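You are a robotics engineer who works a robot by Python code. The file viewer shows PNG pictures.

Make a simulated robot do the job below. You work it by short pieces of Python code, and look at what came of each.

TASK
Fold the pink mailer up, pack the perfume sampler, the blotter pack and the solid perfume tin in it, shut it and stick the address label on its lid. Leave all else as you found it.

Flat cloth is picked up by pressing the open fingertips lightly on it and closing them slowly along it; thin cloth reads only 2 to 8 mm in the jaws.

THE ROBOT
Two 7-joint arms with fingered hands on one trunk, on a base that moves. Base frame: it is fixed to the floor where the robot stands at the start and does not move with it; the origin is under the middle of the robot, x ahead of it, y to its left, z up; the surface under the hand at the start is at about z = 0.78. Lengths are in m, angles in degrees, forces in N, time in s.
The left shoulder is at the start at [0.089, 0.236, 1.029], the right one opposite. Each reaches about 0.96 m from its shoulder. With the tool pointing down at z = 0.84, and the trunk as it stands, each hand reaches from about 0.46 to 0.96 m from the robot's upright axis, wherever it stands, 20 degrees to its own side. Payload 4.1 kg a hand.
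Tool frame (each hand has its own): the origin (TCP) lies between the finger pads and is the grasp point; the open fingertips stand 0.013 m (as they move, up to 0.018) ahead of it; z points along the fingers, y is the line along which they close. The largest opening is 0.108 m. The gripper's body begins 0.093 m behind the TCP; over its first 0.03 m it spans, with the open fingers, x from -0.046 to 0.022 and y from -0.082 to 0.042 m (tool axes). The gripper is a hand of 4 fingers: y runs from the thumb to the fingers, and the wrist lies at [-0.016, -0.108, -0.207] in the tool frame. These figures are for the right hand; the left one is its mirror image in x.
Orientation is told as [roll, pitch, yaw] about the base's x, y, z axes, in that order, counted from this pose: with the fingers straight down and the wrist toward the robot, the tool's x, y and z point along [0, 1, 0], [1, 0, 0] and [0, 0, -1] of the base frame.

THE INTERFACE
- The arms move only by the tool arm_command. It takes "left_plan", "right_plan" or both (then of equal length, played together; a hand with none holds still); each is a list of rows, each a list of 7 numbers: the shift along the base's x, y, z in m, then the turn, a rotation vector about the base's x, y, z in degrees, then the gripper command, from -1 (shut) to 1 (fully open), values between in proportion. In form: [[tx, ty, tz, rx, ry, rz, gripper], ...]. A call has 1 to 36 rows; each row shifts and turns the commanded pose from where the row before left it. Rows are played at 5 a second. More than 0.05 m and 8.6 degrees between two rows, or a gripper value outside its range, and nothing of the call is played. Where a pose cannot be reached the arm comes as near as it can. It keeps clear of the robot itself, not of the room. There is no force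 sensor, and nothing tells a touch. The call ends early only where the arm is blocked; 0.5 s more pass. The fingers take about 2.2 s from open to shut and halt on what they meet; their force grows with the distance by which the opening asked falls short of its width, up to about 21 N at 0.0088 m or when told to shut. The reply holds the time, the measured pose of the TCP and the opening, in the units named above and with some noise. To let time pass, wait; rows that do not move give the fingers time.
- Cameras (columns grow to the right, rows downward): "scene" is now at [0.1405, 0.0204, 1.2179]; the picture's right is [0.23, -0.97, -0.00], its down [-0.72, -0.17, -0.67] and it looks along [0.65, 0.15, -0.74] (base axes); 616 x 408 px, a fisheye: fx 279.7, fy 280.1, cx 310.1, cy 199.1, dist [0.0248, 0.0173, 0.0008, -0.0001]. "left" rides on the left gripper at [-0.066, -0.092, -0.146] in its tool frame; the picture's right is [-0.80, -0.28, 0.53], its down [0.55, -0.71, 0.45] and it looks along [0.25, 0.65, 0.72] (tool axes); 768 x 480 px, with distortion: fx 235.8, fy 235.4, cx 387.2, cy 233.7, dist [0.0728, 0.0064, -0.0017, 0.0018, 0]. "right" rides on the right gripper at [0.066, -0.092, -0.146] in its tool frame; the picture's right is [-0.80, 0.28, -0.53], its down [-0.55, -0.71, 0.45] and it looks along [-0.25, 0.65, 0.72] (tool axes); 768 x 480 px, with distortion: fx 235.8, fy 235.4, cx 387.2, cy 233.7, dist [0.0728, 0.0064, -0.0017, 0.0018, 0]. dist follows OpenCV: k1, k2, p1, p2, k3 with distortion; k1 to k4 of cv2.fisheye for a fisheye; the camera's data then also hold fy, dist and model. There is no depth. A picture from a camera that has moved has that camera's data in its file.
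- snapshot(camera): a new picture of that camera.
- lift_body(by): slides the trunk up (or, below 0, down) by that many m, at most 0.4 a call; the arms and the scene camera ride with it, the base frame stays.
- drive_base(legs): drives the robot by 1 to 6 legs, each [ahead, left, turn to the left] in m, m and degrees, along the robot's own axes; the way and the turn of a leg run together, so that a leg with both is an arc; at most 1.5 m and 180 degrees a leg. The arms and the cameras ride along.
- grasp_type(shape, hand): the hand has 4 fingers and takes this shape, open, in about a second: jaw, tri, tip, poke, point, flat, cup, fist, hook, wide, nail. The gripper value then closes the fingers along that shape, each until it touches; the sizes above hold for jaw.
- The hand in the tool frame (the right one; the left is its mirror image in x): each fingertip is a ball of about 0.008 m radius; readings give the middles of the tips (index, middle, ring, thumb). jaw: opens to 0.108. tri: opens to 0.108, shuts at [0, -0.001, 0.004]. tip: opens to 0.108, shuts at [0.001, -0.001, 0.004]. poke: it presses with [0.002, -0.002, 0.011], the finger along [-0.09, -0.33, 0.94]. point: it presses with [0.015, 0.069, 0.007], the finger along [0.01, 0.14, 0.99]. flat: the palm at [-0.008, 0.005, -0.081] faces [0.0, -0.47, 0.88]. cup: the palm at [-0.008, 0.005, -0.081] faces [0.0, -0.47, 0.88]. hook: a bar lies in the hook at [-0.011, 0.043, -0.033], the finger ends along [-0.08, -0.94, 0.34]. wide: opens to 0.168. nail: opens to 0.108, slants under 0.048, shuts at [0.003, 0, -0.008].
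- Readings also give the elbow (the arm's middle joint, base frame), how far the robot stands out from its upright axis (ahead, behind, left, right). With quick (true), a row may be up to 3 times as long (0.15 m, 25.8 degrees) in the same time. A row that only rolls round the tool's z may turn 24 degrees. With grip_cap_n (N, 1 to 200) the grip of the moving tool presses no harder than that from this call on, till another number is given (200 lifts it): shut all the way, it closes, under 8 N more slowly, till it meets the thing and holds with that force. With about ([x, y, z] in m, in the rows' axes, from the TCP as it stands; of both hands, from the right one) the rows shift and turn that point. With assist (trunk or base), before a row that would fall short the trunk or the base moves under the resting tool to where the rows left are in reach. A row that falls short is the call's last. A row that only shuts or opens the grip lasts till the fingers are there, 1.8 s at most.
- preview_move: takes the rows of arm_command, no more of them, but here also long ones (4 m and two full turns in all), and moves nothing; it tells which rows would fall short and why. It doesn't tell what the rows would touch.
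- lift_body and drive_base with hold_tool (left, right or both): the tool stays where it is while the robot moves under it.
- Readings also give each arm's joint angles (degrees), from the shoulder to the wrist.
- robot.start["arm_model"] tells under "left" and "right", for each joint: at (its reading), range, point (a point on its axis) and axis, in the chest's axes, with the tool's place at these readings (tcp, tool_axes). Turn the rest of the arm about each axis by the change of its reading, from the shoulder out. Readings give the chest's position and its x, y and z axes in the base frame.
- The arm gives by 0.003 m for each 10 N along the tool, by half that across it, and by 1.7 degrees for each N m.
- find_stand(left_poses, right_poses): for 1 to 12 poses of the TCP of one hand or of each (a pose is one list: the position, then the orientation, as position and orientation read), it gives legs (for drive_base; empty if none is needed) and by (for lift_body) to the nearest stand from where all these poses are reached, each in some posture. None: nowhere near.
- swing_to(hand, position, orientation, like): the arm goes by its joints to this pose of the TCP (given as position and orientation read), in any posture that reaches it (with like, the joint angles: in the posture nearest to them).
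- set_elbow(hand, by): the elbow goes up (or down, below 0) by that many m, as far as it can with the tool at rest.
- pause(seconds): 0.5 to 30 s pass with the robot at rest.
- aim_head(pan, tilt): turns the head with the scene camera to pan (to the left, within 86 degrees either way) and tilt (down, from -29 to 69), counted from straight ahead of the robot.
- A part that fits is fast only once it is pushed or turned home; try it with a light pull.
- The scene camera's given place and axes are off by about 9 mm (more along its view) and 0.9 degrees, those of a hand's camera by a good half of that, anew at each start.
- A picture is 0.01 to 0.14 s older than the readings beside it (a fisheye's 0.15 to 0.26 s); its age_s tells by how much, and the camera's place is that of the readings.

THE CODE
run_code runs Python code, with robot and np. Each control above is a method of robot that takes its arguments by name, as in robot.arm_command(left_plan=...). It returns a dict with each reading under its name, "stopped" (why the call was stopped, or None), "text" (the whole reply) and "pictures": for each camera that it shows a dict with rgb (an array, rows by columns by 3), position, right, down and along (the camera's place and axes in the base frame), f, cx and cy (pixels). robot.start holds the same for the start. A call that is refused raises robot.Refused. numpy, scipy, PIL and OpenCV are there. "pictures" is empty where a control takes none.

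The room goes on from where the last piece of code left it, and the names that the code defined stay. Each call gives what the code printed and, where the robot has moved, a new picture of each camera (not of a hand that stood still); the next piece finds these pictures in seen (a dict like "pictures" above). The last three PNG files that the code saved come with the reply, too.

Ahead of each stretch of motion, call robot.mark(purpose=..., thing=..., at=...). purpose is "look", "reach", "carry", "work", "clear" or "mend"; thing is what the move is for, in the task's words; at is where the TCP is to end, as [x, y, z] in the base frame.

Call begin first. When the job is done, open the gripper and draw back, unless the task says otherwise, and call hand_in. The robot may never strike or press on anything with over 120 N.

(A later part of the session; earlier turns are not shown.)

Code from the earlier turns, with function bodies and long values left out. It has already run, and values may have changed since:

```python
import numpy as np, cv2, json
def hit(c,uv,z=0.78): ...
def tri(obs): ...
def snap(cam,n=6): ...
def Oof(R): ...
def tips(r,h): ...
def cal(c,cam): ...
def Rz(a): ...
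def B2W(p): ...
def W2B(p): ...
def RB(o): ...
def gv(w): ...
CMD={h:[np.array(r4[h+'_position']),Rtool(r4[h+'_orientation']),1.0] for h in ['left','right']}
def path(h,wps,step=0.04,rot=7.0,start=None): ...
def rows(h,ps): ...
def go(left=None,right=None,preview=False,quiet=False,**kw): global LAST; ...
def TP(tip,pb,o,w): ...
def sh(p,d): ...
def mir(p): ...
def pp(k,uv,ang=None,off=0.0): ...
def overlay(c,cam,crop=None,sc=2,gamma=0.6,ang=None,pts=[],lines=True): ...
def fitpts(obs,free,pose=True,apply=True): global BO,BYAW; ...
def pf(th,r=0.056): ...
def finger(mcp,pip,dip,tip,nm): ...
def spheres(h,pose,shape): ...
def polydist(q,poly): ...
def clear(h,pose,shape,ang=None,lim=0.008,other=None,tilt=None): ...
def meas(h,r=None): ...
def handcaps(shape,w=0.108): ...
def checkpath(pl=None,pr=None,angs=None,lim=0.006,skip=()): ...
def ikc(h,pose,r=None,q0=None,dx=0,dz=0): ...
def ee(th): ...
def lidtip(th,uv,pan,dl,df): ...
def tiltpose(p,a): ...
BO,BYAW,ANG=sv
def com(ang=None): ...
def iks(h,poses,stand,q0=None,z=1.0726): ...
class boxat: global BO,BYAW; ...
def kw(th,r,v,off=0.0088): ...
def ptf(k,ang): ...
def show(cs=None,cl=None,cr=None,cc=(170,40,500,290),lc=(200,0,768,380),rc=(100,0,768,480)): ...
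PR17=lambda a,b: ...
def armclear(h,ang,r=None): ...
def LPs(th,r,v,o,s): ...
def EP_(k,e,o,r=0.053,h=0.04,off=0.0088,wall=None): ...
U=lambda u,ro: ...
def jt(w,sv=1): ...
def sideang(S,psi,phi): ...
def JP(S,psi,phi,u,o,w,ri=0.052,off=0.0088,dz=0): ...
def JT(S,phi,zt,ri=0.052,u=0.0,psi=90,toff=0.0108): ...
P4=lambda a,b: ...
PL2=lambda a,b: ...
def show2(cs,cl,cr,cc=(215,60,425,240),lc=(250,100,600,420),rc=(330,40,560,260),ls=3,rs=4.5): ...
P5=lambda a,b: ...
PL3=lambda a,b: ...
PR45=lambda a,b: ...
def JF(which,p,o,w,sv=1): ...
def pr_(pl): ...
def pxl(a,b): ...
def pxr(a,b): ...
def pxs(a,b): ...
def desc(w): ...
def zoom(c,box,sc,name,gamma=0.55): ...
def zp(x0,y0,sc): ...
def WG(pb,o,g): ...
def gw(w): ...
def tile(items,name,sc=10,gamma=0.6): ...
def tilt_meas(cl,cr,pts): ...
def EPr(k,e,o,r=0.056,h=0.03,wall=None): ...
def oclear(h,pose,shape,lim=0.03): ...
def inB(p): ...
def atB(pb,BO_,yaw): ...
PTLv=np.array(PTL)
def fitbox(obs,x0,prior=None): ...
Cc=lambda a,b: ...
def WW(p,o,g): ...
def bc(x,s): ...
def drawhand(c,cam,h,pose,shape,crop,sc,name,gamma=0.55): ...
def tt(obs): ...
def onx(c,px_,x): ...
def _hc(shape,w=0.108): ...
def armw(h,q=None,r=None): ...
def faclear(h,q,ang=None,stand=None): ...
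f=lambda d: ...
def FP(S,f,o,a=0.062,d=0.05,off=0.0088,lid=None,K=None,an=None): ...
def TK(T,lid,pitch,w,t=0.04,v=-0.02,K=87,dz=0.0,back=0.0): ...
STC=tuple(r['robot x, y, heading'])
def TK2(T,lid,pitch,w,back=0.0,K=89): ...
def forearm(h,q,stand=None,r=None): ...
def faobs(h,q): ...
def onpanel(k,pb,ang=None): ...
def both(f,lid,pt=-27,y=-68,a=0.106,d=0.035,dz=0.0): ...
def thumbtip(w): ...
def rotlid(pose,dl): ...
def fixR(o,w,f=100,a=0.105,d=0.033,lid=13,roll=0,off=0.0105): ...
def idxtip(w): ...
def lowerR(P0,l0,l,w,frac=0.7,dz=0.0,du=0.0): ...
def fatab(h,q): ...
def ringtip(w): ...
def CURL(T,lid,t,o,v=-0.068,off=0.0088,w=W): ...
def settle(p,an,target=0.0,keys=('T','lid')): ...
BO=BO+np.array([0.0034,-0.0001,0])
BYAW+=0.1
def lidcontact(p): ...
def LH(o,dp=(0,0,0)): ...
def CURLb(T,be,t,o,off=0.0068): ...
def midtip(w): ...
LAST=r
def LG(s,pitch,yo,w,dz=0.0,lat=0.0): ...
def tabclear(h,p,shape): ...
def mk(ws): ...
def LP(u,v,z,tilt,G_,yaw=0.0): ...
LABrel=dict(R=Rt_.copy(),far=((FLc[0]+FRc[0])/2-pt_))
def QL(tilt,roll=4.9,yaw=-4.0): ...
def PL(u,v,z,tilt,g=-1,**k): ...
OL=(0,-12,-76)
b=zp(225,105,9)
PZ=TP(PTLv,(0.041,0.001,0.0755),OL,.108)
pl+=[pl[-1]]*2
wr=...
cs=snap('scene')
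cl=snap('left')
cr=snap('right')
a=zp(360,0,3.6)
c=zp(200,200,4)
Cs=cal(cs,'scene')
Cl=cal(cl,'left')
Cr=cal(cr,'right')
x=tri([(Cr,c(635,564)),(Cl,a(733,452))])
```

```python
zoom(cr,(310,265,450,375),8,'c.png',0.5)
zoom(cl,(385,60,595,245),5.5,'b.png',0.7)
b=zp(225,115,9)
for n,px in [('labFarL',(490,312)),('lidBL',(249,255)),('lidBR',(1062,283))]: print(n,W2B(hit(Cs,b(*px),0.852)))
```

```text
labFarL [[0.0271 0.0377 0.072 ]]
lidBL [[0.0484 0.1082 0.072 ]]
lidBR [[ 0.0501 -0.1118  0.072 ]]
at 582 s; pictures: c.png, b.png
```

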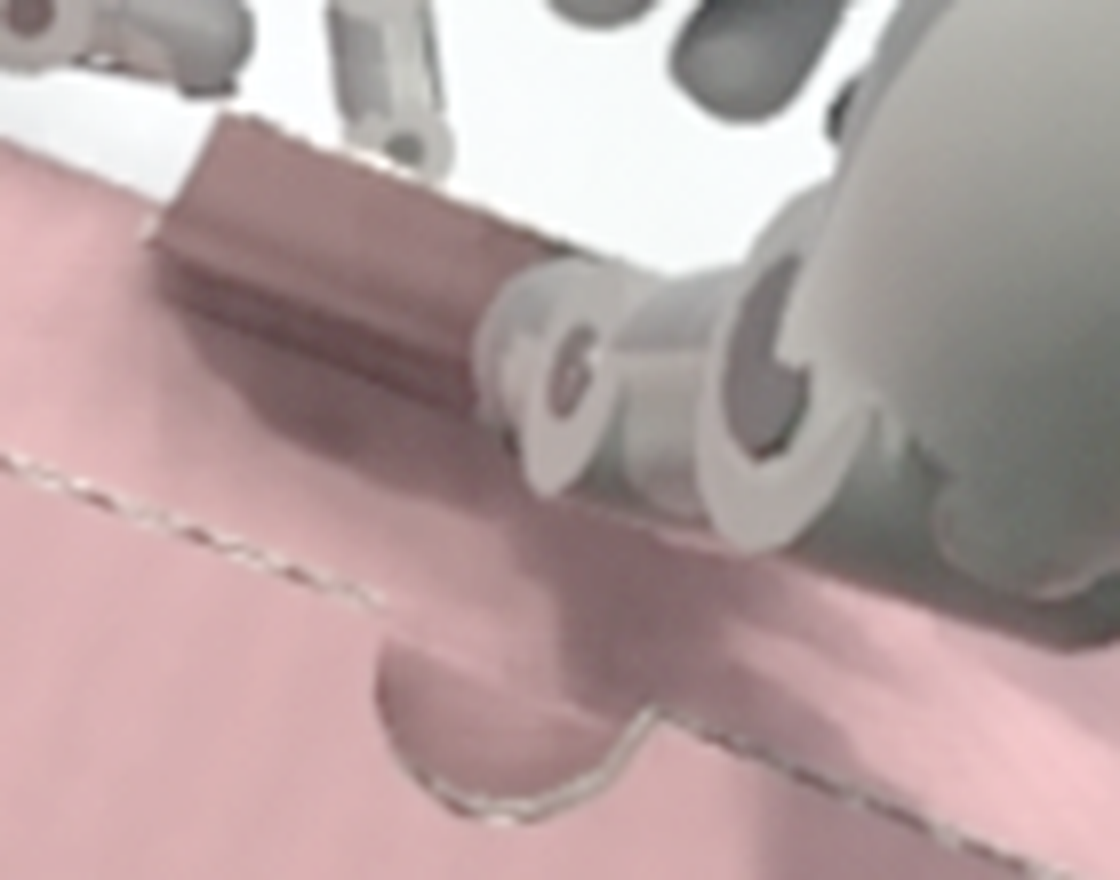

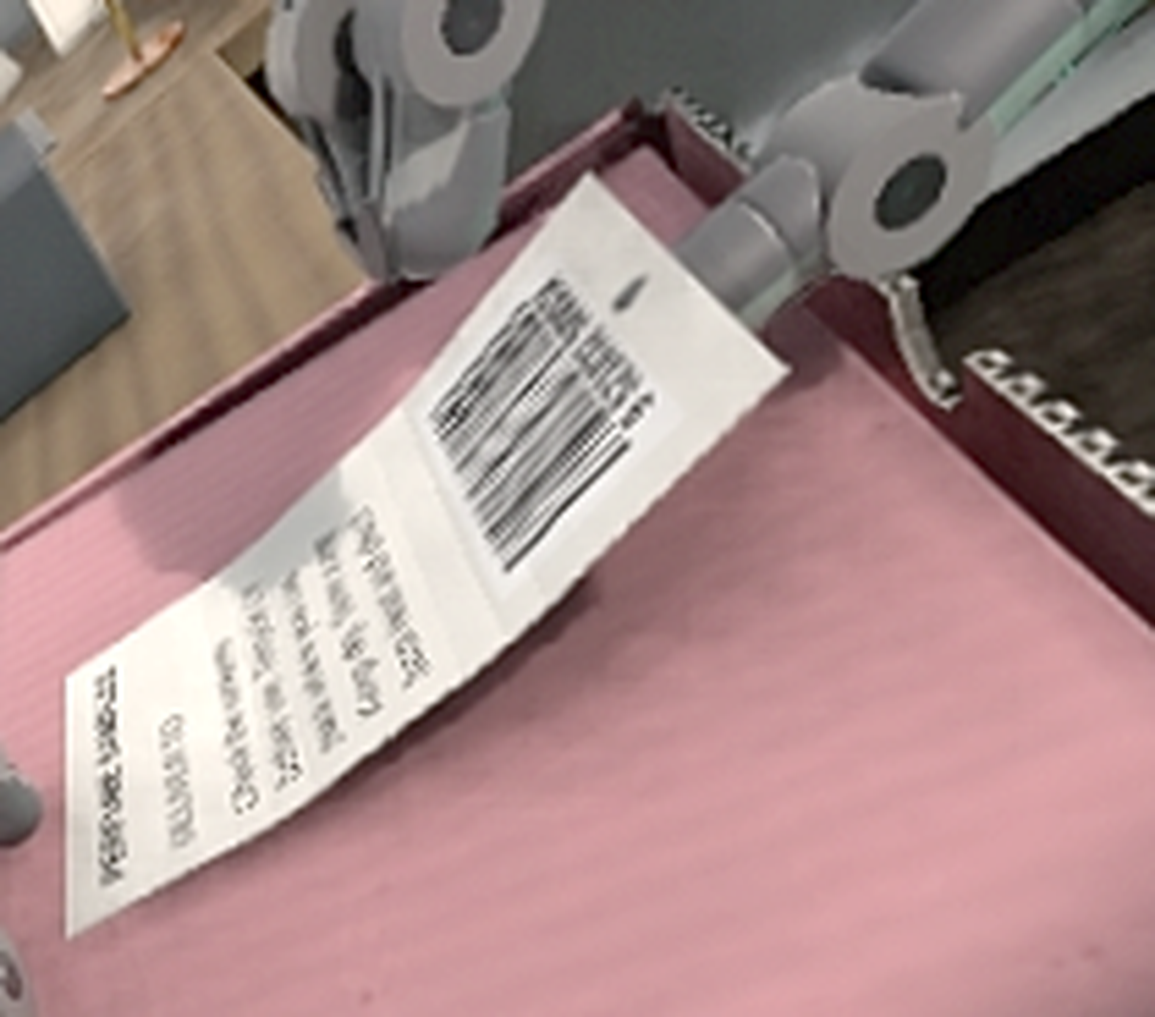

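```python
a=zp(360,0,3.6); b=zp(225,115,9); c=zp(200,200,4)
obs=[(cs,'scene','base',(-0.0775,-0.1195),b(1080,914)),(cs,'scene','base',(-0.0775,0.1195),b(125,843)),(cs,'scene','lid',(0.1475,0.108),b(249,255)),(cs,'scene','lid',(0.1475,-0.108),b(1062,283)),
(cl,'left','lid',(0.1475,-0.11),a(89,576)),(cl,'left','lid',(0.2965,-0.11),a(515,312)),(cl,'left','F',(-0.1475,0.01),a(733,452)),(cl,'left','base',(0.0775,0.1205),(419,365)),(cl,'left','base',(-0.0775,0.1205),(697,329)),
(cr,'right','F',(-0.1475,0.01),c(632,564)),(cr,'right','F',(-0.1475,-0.01),c(765,613)),(cr,'right','lid',(0.1475,0.11),c(280,268)),(cr,'right','base',(-0.0775,0.1205),(59,424))]
fitpts(obs,['lid','K','F']); print(BO,BYAW,pp('lid',[(0.1475,0),(0.222,0),(0.2965,0)]))
print('thumb',W2B(tips(LAST,'right'))[3],'left',W2B(tips(LAST,'left'))[0],'farL',W2B(hit(Cl,a(134,829),0.852)),'farR',W2B(hit(Cl,a(134,655),0.852)),'j2',W2B(hit(Cl,a(283,745),0.8515)))
r_=robot.snapshot(camera='right'); print(r_.get('right_grip_width'),r_.get('right_fingertips'))
print(W2B(CMD['right'][0]+CMD['right'][1]@np.array([-0.0014,-0.0227,0.0034])),CMD['right'][2])
```

```text
shift mm [-25.3   1.1] turn 0.1 {'lid': np.float64(87.5), 'K': np.float64(94.3), 'F': np.float64(84.3)} res [-0.4 -0.7  0.1  0.8  0.3  0.7 -1.1  1.   0.9  1.5 -0.6  0.2 -1.8 -3.  -1.6 -1.5 -8.6 -3.9 -0.9  1.1 -2.9  0.9 -0.5  0.7 -8.4  0.8]
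[0.3905 0.4027 0.78  ] -5.3794458245582195 [[ 0.0712  0.      0.0718]
 [-0.0032  0.      0.0696]
 [-0.0777  0.      0.0673]]
thumb [-0.0555 -0.0024  0.0913] left [0.0616 0.0022 0.0786] farL [[0.0502 0.0378 0.072 ]] farR [[ 0.0513 -0.041   0.072 ]] j2 [[0.0099 0.0334 0.0715]]
None None
[-0.0529 -0.0012  0.0895] -0.6666666666666667
at 582 s; pictures: none, as the robot has not moved
```

```python
TH=np.array([-0.0014,-0.0215,0.0034]); gR=CMD['right'][2]
def PT(u,z,tilt,v=-0.0012):
    R=QL(tilt)@LABrel['R']; return [B2W((u,v,z))-R@TH,R,gR]
print(W2B(CMD['right'][0]+CMD['right'][1]@TH))
OL=(0,-12,-80)
wl=[TP(PTLv,(0.063,0.004,0.092),OL,.108),TP(PTLv,(0.03,0.02,0.10),OL,.108),TP(PTLv,(-0.002,0.026,0.094),OL,.108)]
PIN=TP(PTLv,(-0.003,0.026,0.0715),OL,.108)
wr=[PT(-0.0515,0.0855,30),PT(-0.056,0.085,38),PT(-0.064,0.085,44),PT(-0.075,0.088,44),PT(-0.09,0.10,42)]
for p,q in zip(wr,iks('right',wr,STC)): print(q[0],q[2],clear('right',p,'jaw',ANG,0.012,other=('left',PIN,'point')))
print(clear('left',PIN,'point',ANG,0.012))
checkpath(path('left',wl,step=0.02),[wr[0]],lim=0.004)
r=robot.preview_move(right_plan=rows('right',path('right',wr))); print(r['text'].split('\n')[0])
```

```text
[-0.0523 -0.0013  0.0905]
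[ 18   3 -56 119 -55 -73  63] 25 {'F:t1': 10, 'HAND:i3-i1': 24}
[ 20   0 -54 121 -47 -80  57] 22 {'lid:t2': 11, 'F:t1': 12, 'HAND:i3-i2': 23}
[ 21  -3 -52 123 -42 -87  53] 20 {'lid:t2': 11, 'HAND:i3-i2': 25}
[ 20  -4 -53 124 -44 -87  52] 19 {}
[ 19  -5 -55 126 -47 -87  51] 18 {}
{'lid:i3': -6, 'lid:i2': 6, 'lid:m2': 7, 'lid:m3': 8, 'lid:t1': 9, 'lid:t2': 11, 'fL:m2': 11, 'sL:m2': 12, 'iL:m2': 12}
3 L {'HAND:i2-i3': 28} R {}
4 L {'HAND:i2-i3': 17} R {}
every row is in reach
at 582 s; pictures: scene
```

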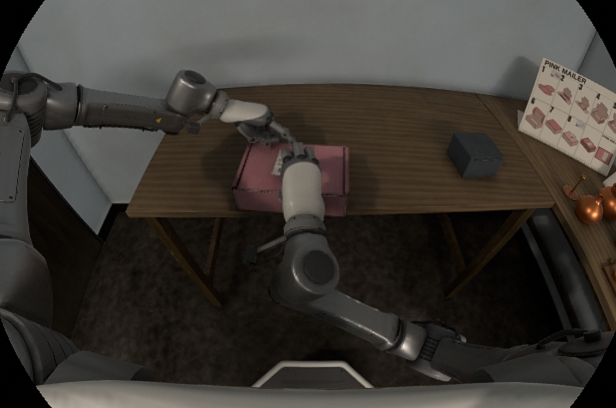

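```python
wl=[TP(PTLv,(0.063,0.004,0.092),OL,.108),TP(PTLv,(0.03,0.016,0.10),OL,.108),TP(PTLv,(-0.002,0.02,0.092),OL,.108)]
PIN=TP(PTLv,(-0.003,0.02,0.0705),OL,.108)
pl=path('left',wl+[PIN+[dict(n=3)]],step=0.02)
pr=path('right',[PT(-0.0505,0.0835,30)+[dict(n=4)]])
robot.mark(purpose='work',thing='address label',at=[float(x) for x in PIN[0]])
r=go(pl,pr)
cl=snap('left');cr=snap('right'); zoom(cl,(360,0,660,300),3.6,'a.png',0.8)
wr=[PT(-0.055,0.083,38)+[dict(n=2)],PT(-0.061,0.083,45)+[dict(n=3)]]
robot.mark(purpose='clear',thing='address label',at=[float(x) for x in wr[-1][0]])
r=go(right=path('right',wr))
cs=snap('scene');cl=snap('left');cr=snap('right')
zoom(cr,(200,200,490,440),4,'c.png',0.6)
zoom(cl,(360,0,660,300),3.6,'b.png',0.8)
```

```text
left B [-0.0018  0.089   0.0603] o [ -0.2 -13.1 -79.9] err mm [-1.8  1.1  4.5] deg 1.1 w 0.0 
    idx [-0.0043  0.0192  0.0768] th [-0.0085  0.0611  0.097 ] tool [-0.0147, 0.0703, -0.0005] [-0.0116, 0.034, -0.0297] q [  92   66 -117  101   -7   30   82]
right B [-0.0425 -0.0027  0.1027] o [ 15.3 -50.1  -3.9] err mm [-3.  -1.1  0.4] deg 0.2 w 0.0209 
    idx [-0.0296  0.0061  0.1146] th [-0.0539 -0.0022  0.0839] tool [0.0088, 0.017, 0.0042] [-0.0012, -0.0217, 0.0031] q [ 21   5 -58 120 -54 -76  65]
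left B [-0.0027  0.088   0.061 ] o [ -0.2 -13.2 -79.9] err mm [-2.7  0.   5.2] deg 1.2 w 0.0 
    idx [-0.0055  0.0192  0.0776] th [-0.0094  0.06    0.0977] tool [-0.0148, 0.0692, -0.0008] [-0.0116, 0.034, -0.0297] q [  92   66 -117  101   -6   30   82]
right B [-0.0479 -0.001   0.0983] o [ 14.1 -35.2  -3.4] err mm [-2.4  0.6 -0. ] deg 0.2 w 0.0194 
    idx [-0.0323  0.0077  0.1065] th [-0.0625 -0.0001  0.0844] tool [0.0088, 0.017, 0.0042] [-0.0007, -0.02, 0.0028] q [ 28   2 -56 124 -38 -94  60]
at 586 s; pictures: scene, right, left, a.png, c.png, b.png
```

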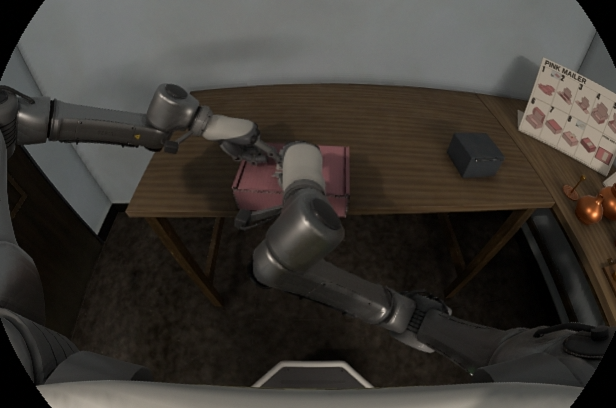

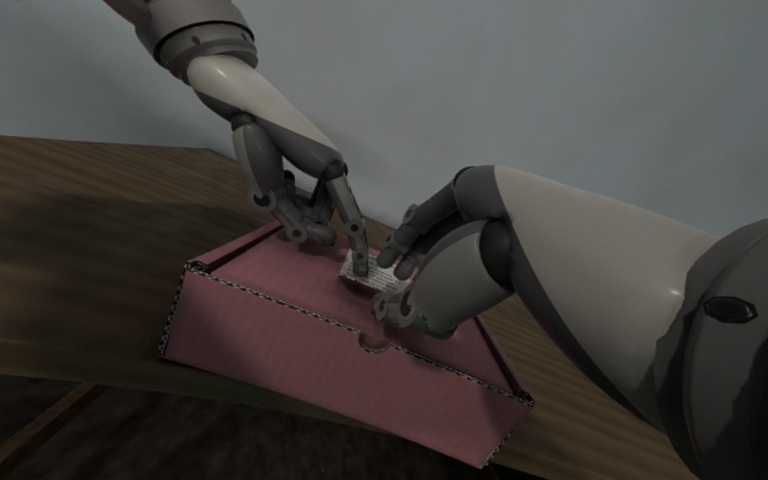

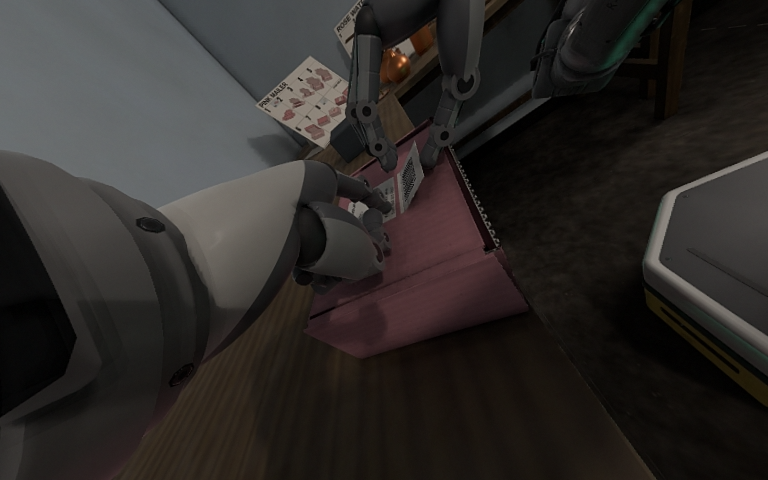

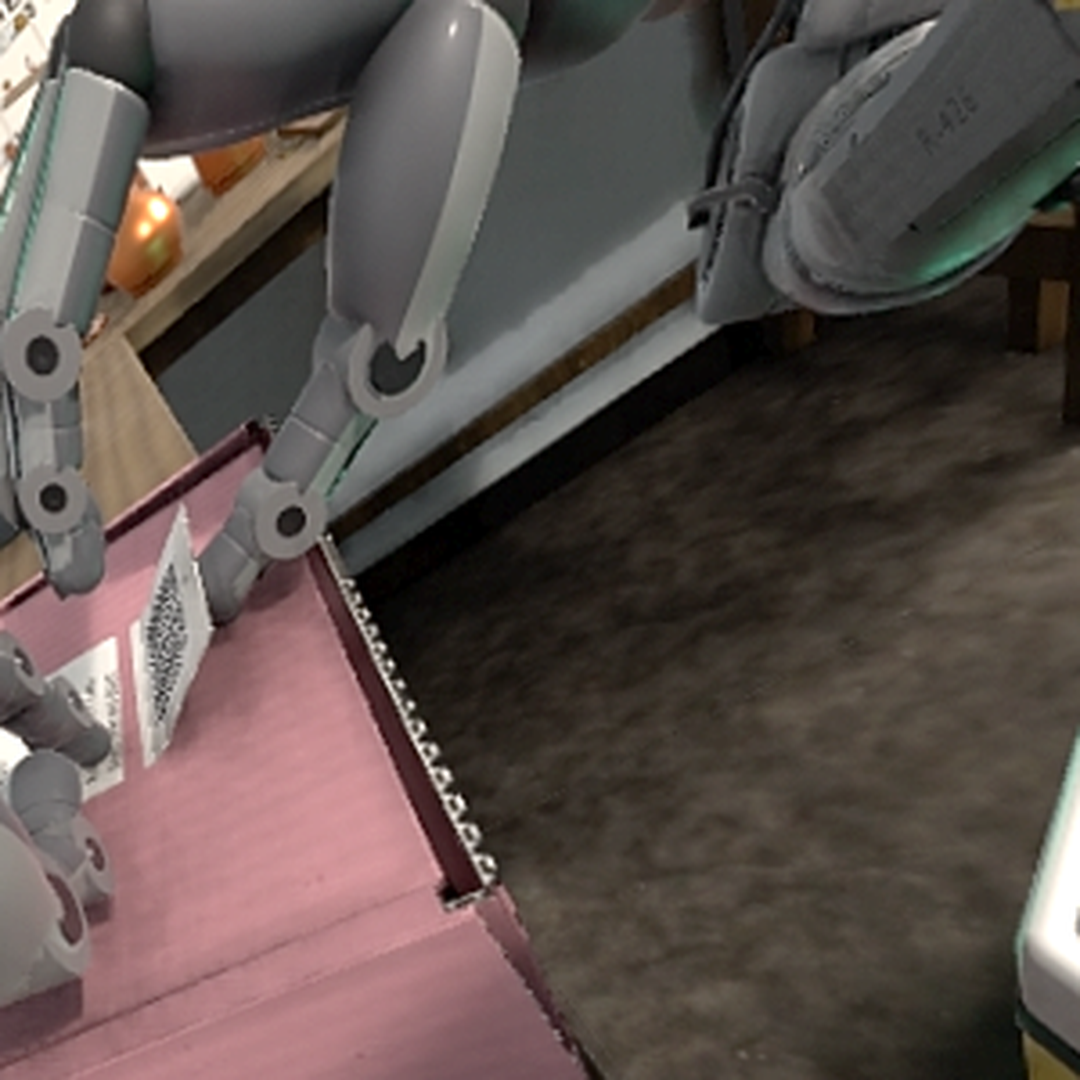

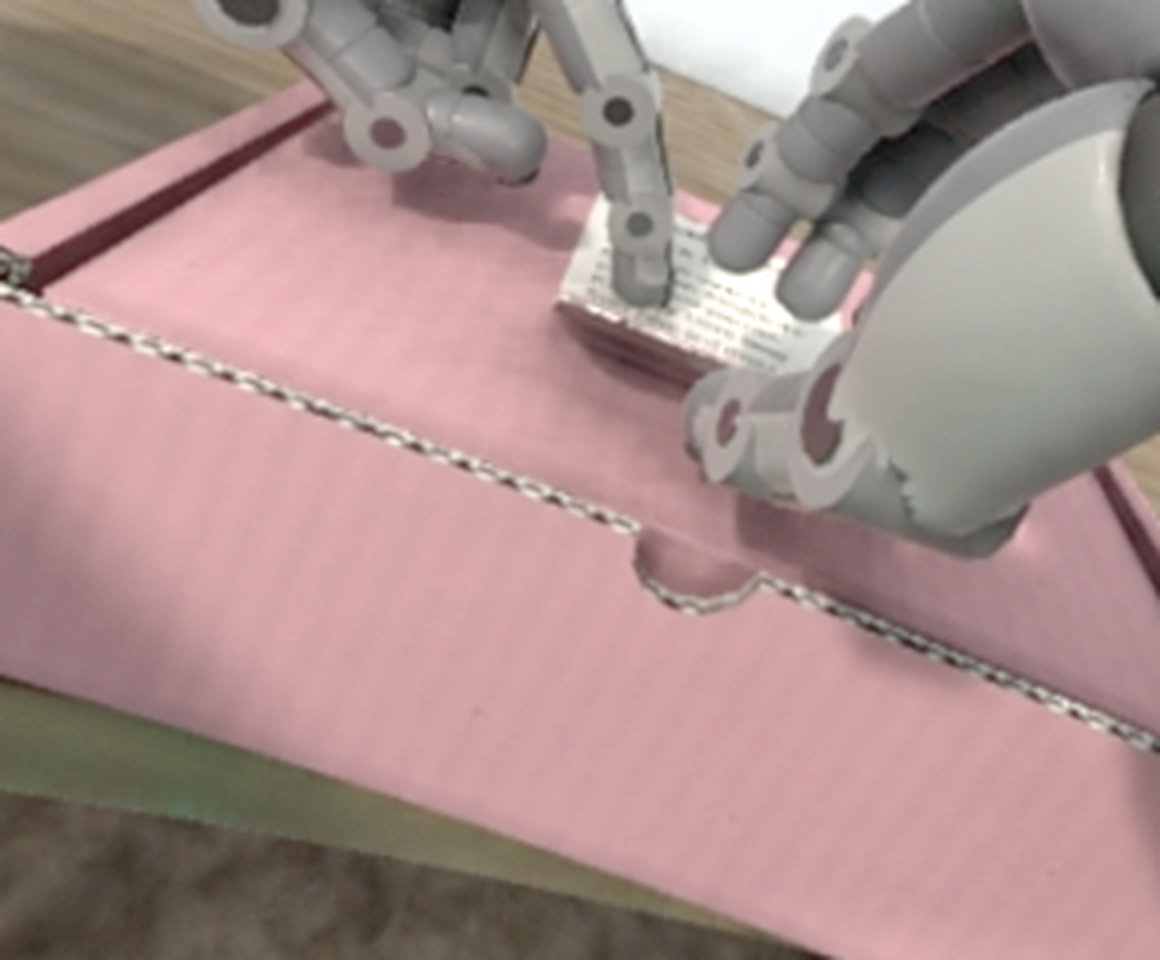

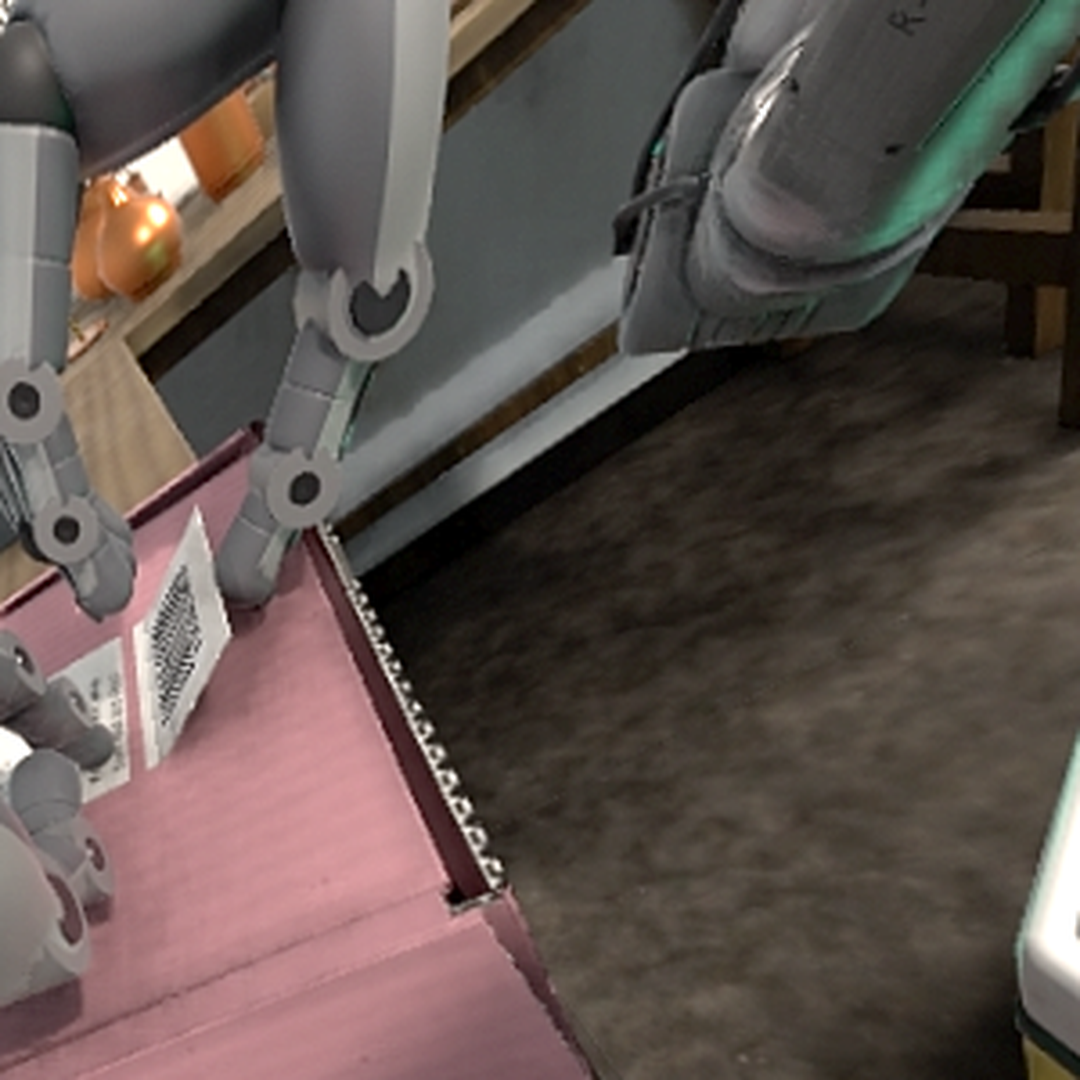

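```python
wr=[PT(-0.069,0.084,46)+[dict(n=3)],PT(-0.08,0.09,46)+[dict(n=2)]]
checkpath([CMD['left']],path('right',wr),lim=0.006,skip=('lid:i3','lid:i2','lid:m2'))
robot.mark(purpose='clear',thing='address label',at=[float(x) for x in wr[-1][0]])
r=go(right=path('right',wr))
cs=snap('scene');cl=snap('left');cr=snap('right')
zoom(cr,(200,200,490,440),4,'c.png',0.6)
zoom(cl,(340,80,560,300),5,'b.png',0.8)
```

```text
0 L {'HAND:i2-i3': 20} R {}
1 L {'HAND:i2-i3': 22} R {}
2 L {'HAND:i2-i3': 24} R {}
3 L {'HAND:i1-i3': 29} R {}
left B [-0.0032  0.086   0.0595] o [ -0.2 -13.2 -80. ] err mm [-3.2 -1.9  3.7] deg 1.2 w 0.1039 
    idx [-0.0066  0.018   0.0753] th [-0.01    0.0581  0.0962] tool [-0.0151, 0.0682, -0.0002] [-0.0116, 0.034, -0.0297] q [  92   66 -117  101   -6   30   82]
right B [-0.0675 -0.0036  0.1048] o [ 13.7 -34.2  -3.3] err mm [-3.3 -2.1 -0.3] deg 0.4 w 0.0188 
    idx [-0.0518  0.005   0.1127] th [-0.0807 -0.0029  0.0924] tool [0.0088, 0.017, 0.0042] [-0.0007, -0.0179, 0.0028] q [ 28   1 -58 126 -39 -98  59]
at 587 s; pictures: scene, right, left, c.png, b.png
```

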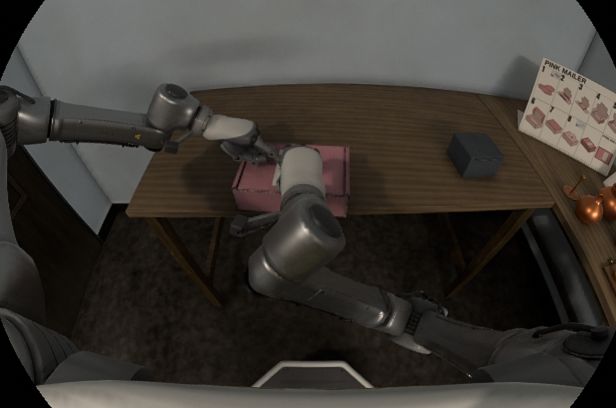

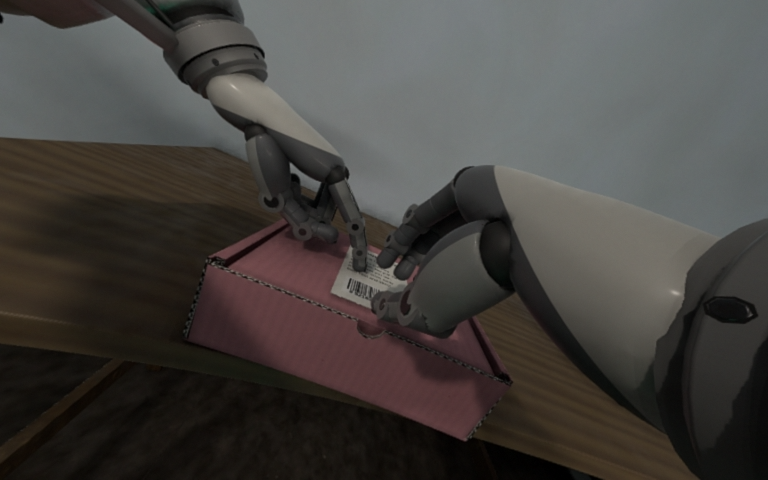

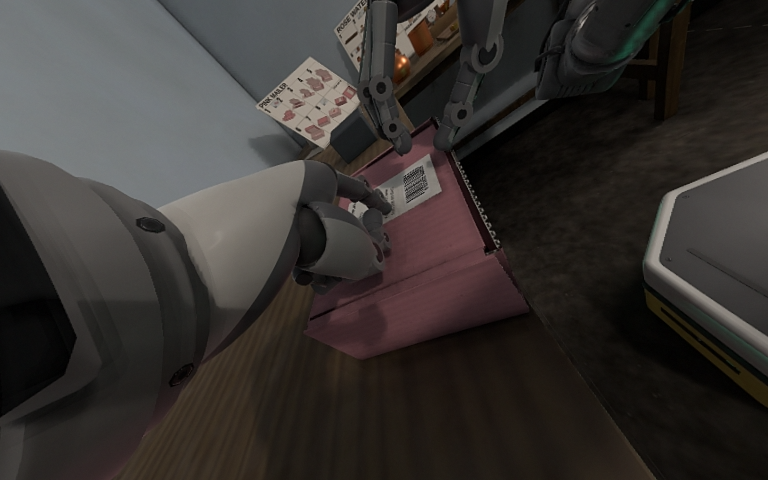

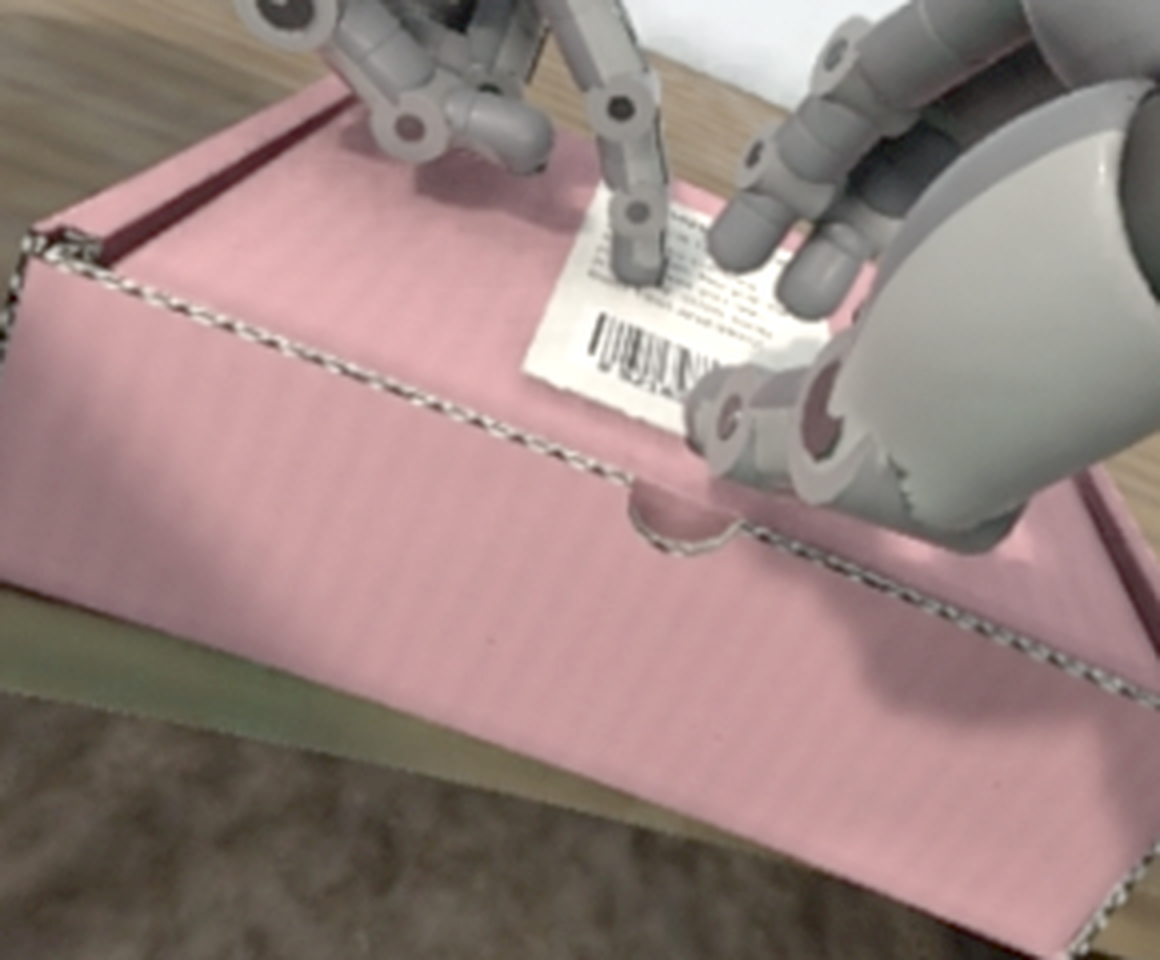

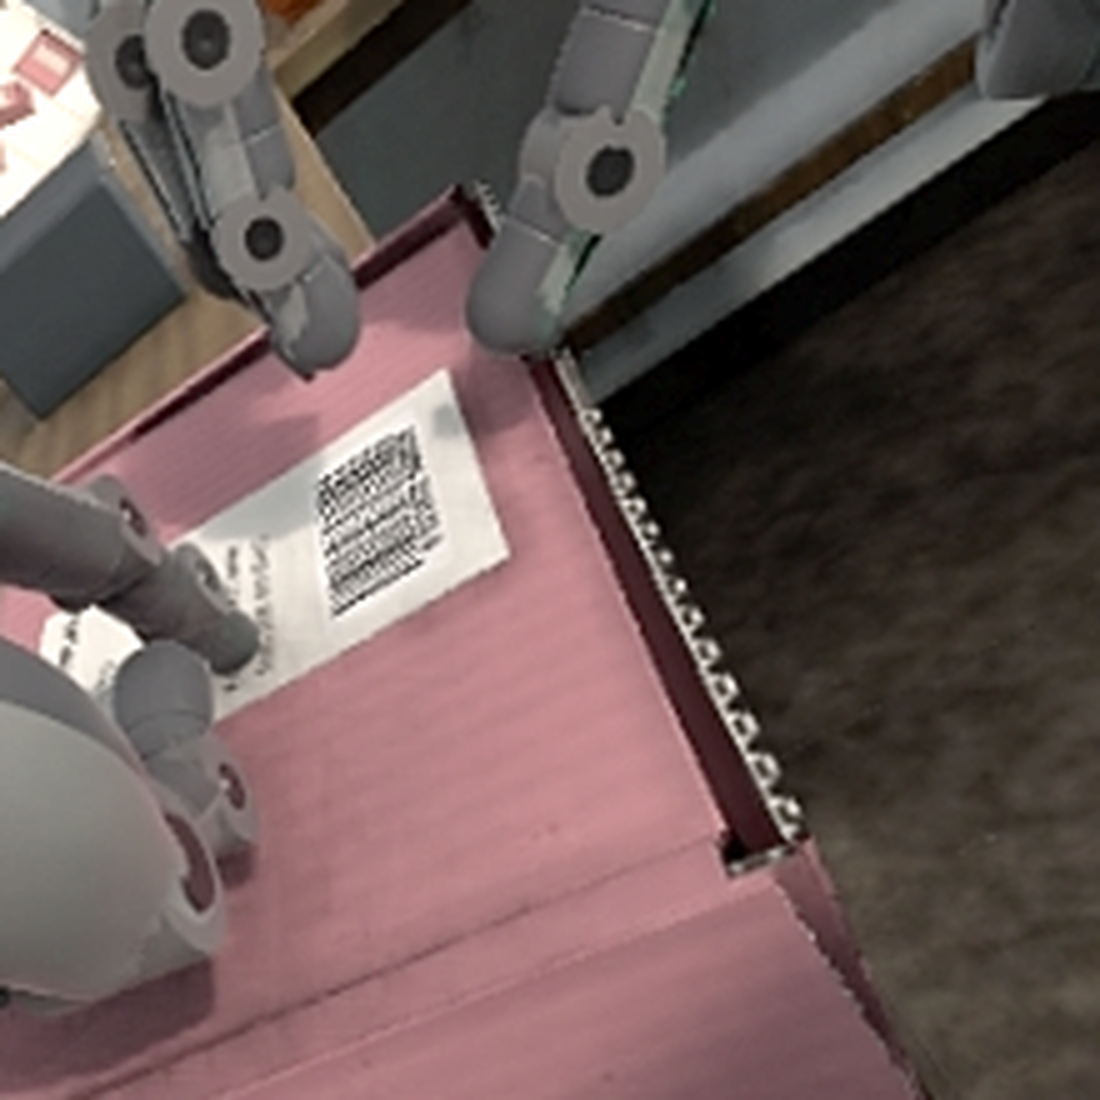

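```python
MT=np.array([-0.0104,0.016,0.004])
def PF(u,z,pitch=-45,v=0.0,yaw=3):
    R=RB((0,pitch,yaw)); return [B2W((u,v,z))-R@MT,R,gR]
print(W2B(CMD['right'][0]+CMD['right'][1]@MT),Oof(Rz(-BYAW)@CMD['right'][1]))
wr=[PF(-0.085,0.108,-39,-0.008),PF(-0.106,0.085,-43,-0.002),PF(-0.101,0.059)]
pr=path('right',wr,step=0.025)
push=path('right',[PF(-0.090,0.058),PF(-0.0815,0.058)+[dict(n=3)]],start=pr[-1])
fin=path('right',[PF(-0.045,0.058)],start=push[-1],step=0.01)
for p,q in zip(pr+push+fin[-1:],iks('right',pr+push+fin[-1:],STC)): print(q[0],q[2],fatab('right',q[0]),tabclear('right',p,'jaw'),clear('right',p,'jaw',ANG,0.012,other=('left',CMD['left'],'point')))
r=robot.preview_move(right_plan=rows('right',pr+push+fin)); print(r['text'].split('\n')[0])
```

```text
[-0.0479 -0.0116  0.1087] [ 14.1004 -34.0717  -3.2851]
[ 19  -6 -56 124 -49 -91  47] 16 223 (np.str_('t2'), 85) {}
[ 15  -9 -59 122 -57 -89  41] 13 242 (np.str_('t2'), 89) {}
[ 11  -8 -61 121 -60 -85  44] 15 249 (np.str_('t2'), 83) {}
[  8  -7 -63 120 -64 -82  48] 16 253 (np.str_('t2'), 79) {}
[  8  -5 -63 118 -65 -80  51] 17 241 (np.str_('t2'), 68) {}
[  7  -4 -63 117 -67 -78  54] 19 237 (np.str_('t2'), 57) {'F:m2': 8, 'F:m3': 9, 'F:r3': 10, 'F:i3': 11, 'F:r2': 11}
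[  8  -3 -62 116 -65 -77  55] 19 225 (np.str_('t2'), 48) {'F:m3': -2, 'F:r3': -1, 'F:i3': 0, 'F:m2': 1, 'F:r2': 2, 'F:i2': 2, 'lid:m3': 2, 'T:m3': 2, 'lid:m2': 3, 'T:m2': 3, 'lid:r3': 5, 'T:i3': 5, 'T:r3': 5, 'lid:i3': 6, 'lid:r2': 9, 'lid:i2': 9, 'T:r2': 9, 'T:i2': 9}
[  9  -3 -62 116 -65 -78  55] 19 224 (np.str_('t2'), 45) {'F:m3': -5, 'F:i3': -3, 'F:r3': -3, 'F:i2': -1, 'lid:m3': -1, 'T:m3': -1, 'F:r2': 0, 'F:m2': 1, 'lid:m2': 1, 'T:m2': 1, 'T:i3': 2, 'T:r3': 2, 'lid:r3': 3, 'lid:i3': 4, 'lid:i2': 6, 'T:i2': 6, 'lid:r2': 7, 'T:r2': 7}
[  9  -3 -62 115 -64 -78  55] 20 221 (np.str_('t2'), 43) {'F:m3': -7, 'F:i3': -6, 'F:r3': -6, 'F:i2': -4, 'lid:m3': -4, 'T:m3': -4, 'F:r2': -1, 'T:i3': -1, 'lid:r3': 0, 'lid:m2': 0, 'T:r3': 0, 'T:m2': 0, 'F:m2': 1, 'lid:i3': 1, 'lid:i2': 4, 'T:i2': 4, 'lid:r2': 5, 'T:r2': 5}
[ 10  -3 -62 115 -64 -78  55] 20 219 (np.str_('t2'), 41) {'F:i3': -9, 'F:r3': -9, 'F:m3': -8, 'lid:m3': -7, 'T:m3': -7, 'F:i2': -6, 'T:i3': -4, 'lid:r3': -3, 'T:r3': -3, 'lid:i3': -2, 'F:r2': -1, 'lid:m2': -1, 'T:m2': -1, 'lid:i2': 1, 'T:i2': 1, 'F:m2': 2, 'lid:r2': 4, 'T:r2': 4}
[ 14  -2 -58 112 -60 -77  57] 21 182 (np.str_('t2'), 27) {'F:t2': -8, 'T:t2': -8, 'lid:i3': -7, 'lid:m3': -7, 'lid:r3': -6, 'lid:i2': -3, 'lid:m2': -2, 'lid:r2': 2, 'F:t1': 3, 'T:t1': 7, 'HAND:m2-i2': 26}
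every row is in reach
at 587 s; pictures: scene
```

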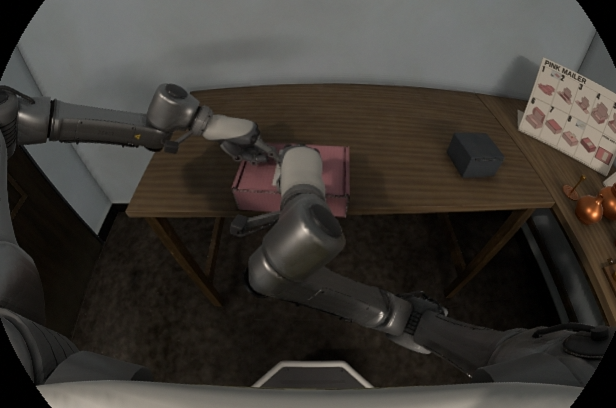

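```python
robot.mark(purpose='mend',thing='front wall of the pink mailer',at=[float(x) for x in push[-1][0]])
r=go(right=pr+push)
cs=snap('scene');cl=snap('left');cr=snap('right')
zoom(cr,(130,150,560,480),2.8,'c.png',0.6)
zoom(cl,(290,80,560,380),3.7,'b.png',0.8)
```

```text
left B [-0.0031  0.0859  0.0594] o [ -0.2 -13.2 -79.9] err mm [-3.1 -2.   3.6] deg 1.2 w 0.1039 
    idx [-0.0057  0.0191  0.0755] th [-0.0098  0.058   0.0961] tool [-0.0142, 0.0673, -0.0007] [-0.0116, 0.034, -0.0297] q [  92   66 -117  101   -6   30   82]
right B [-0.1017  0.0096  0.0494] o [ -0.3 -45.    3.3] err mm [-5.5 -0.  -0.1] deg 0.2 w 0.0182 
    idx [-0.0881  0.0194  0.0576] th [-0.1123  0.0083  0.0348] tool [0.009, 0.0158, 0.0041] [-0.0007, -0.0179, 0.0028] q [ 26   6 -73 118 -56 -96  65]
at 590 s; pictures: scene, right, c.png, b.png
```

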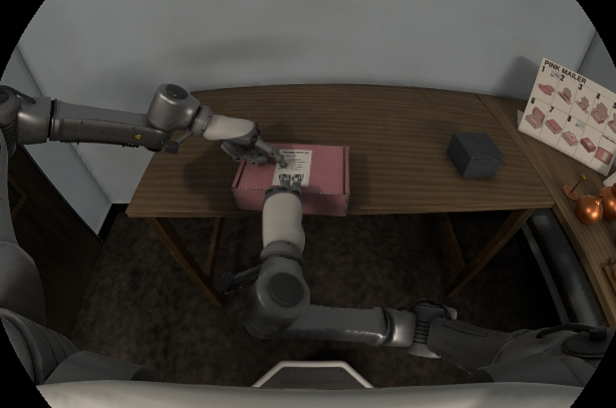

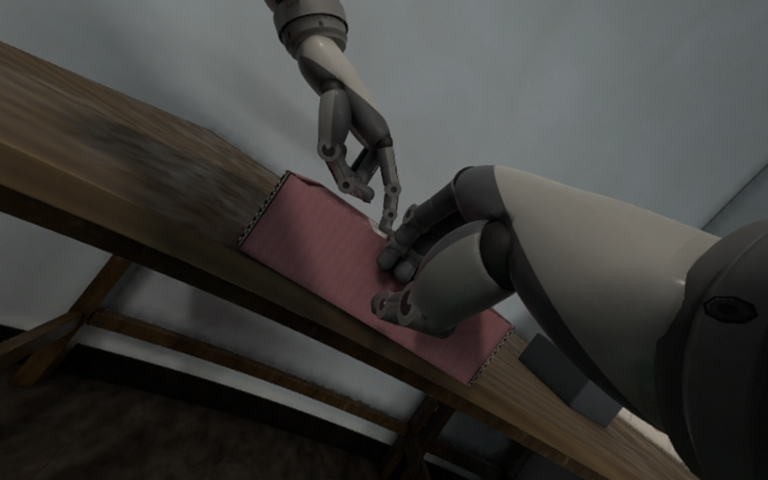

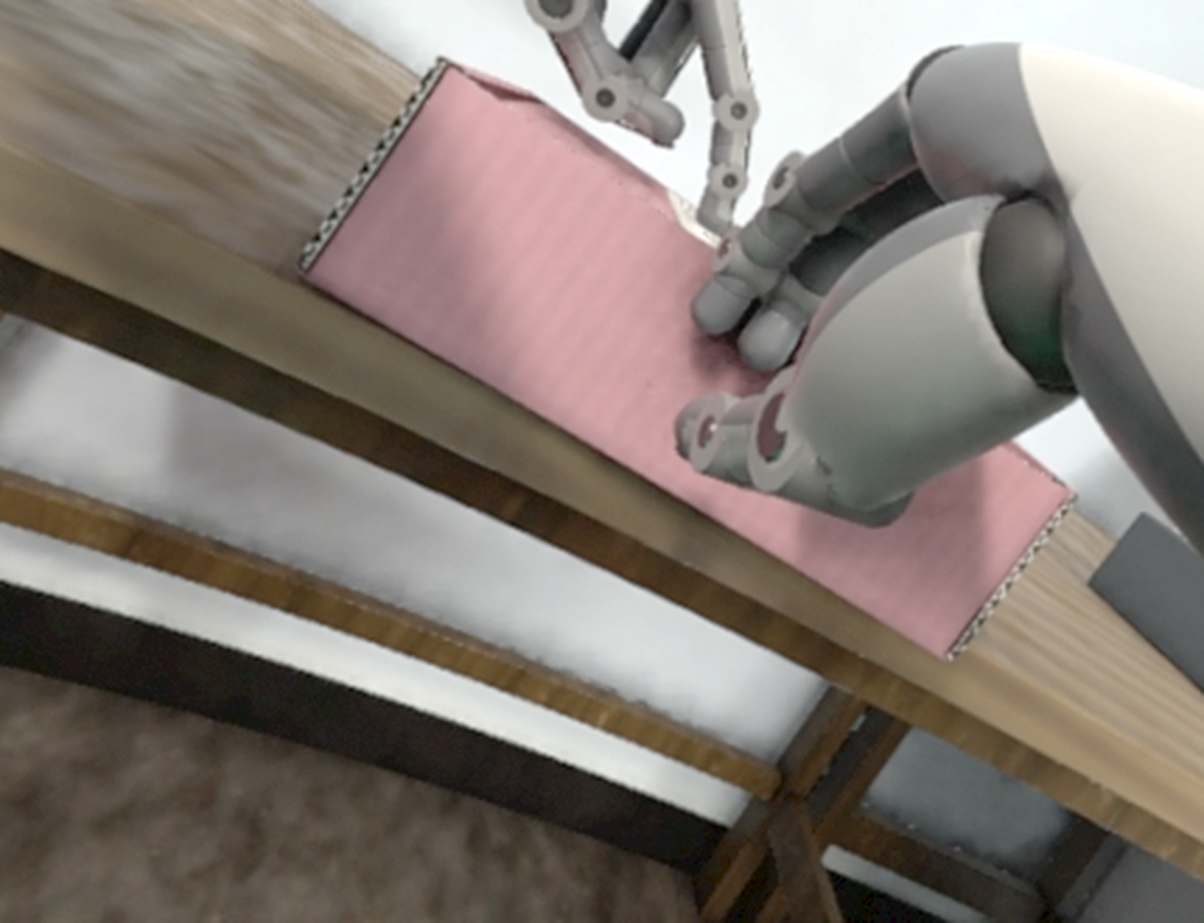

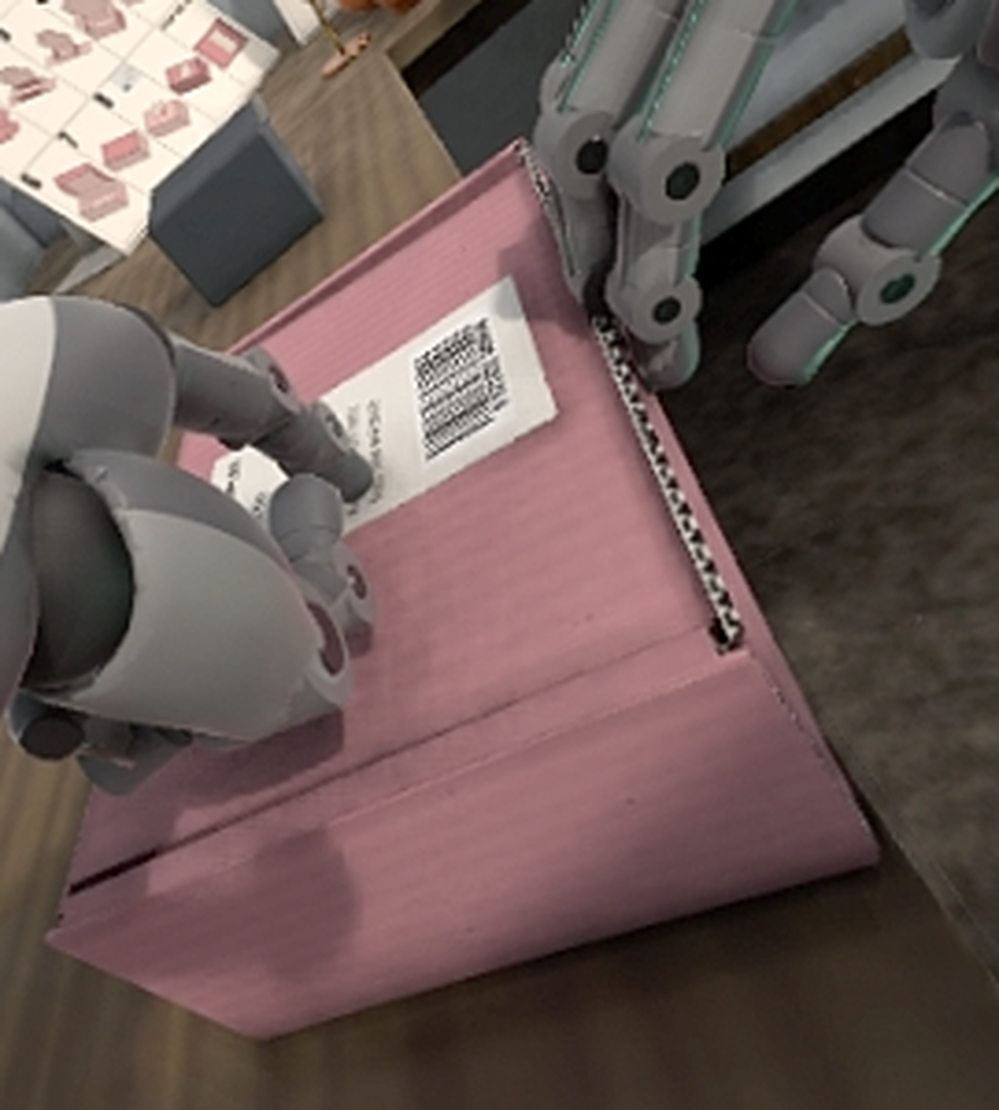

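```python
r=robot.pause(seconds=4); LAST=r
pl=path('left',[TP(PTLv,(-0.003,0.018,0.082),OL,.108),TP(PTLv,(-0.003,0.008,0.095),OL,.108)])
fin=[CMD['right']]*2+path('right',[PF(-0.043,0.058)],step=0.008)
robot.mark(purpose='mend',thing='pink mailer, back from the table edge',at=[float(x) for x in fin[-1][0]])
r=go(pl,fin)
cs=snap('scene');cl=snap('left');cr=snap('right')
zoom(cs,(225,115,365,225),9,'a.png',0.9)
zoom(cl,(270,80,560,380),3.7,'b.png',0.8)
```

```text
left B [-0.0023  0.0749  0.0806] o [ -0.1 -12.1 -80. ] err mm [-2.2 -1.   0.3] deg 0.1 w 0.1039 
    idx [-0.0057  0.0077  0.0949] th [-0.009   0.0463  0.1168] tool [-0.015, 0.0672, -0.0002] [-0.0116, 0.034, -0.0297] q [  96   65 -118  102   -7   30   85]
right B [-0.0601  0.0087  0.0494] o [ -0.3 -44.9   3.3] err mm [-2.5 -0.9 -0.1] deg 0.2 w 0.0183 
    idx [-0.0459  0.0188  0.0591] th [-0.0708  0.0074  0.0348] tool [0.0093, 0.0173, 0.0035] [-0.0007, -0.0179, 0.0028] q [ 28   7 -69 115 -52 -93  67]
at 596 s; pictures: scene, right, left, a.png, b.png
```

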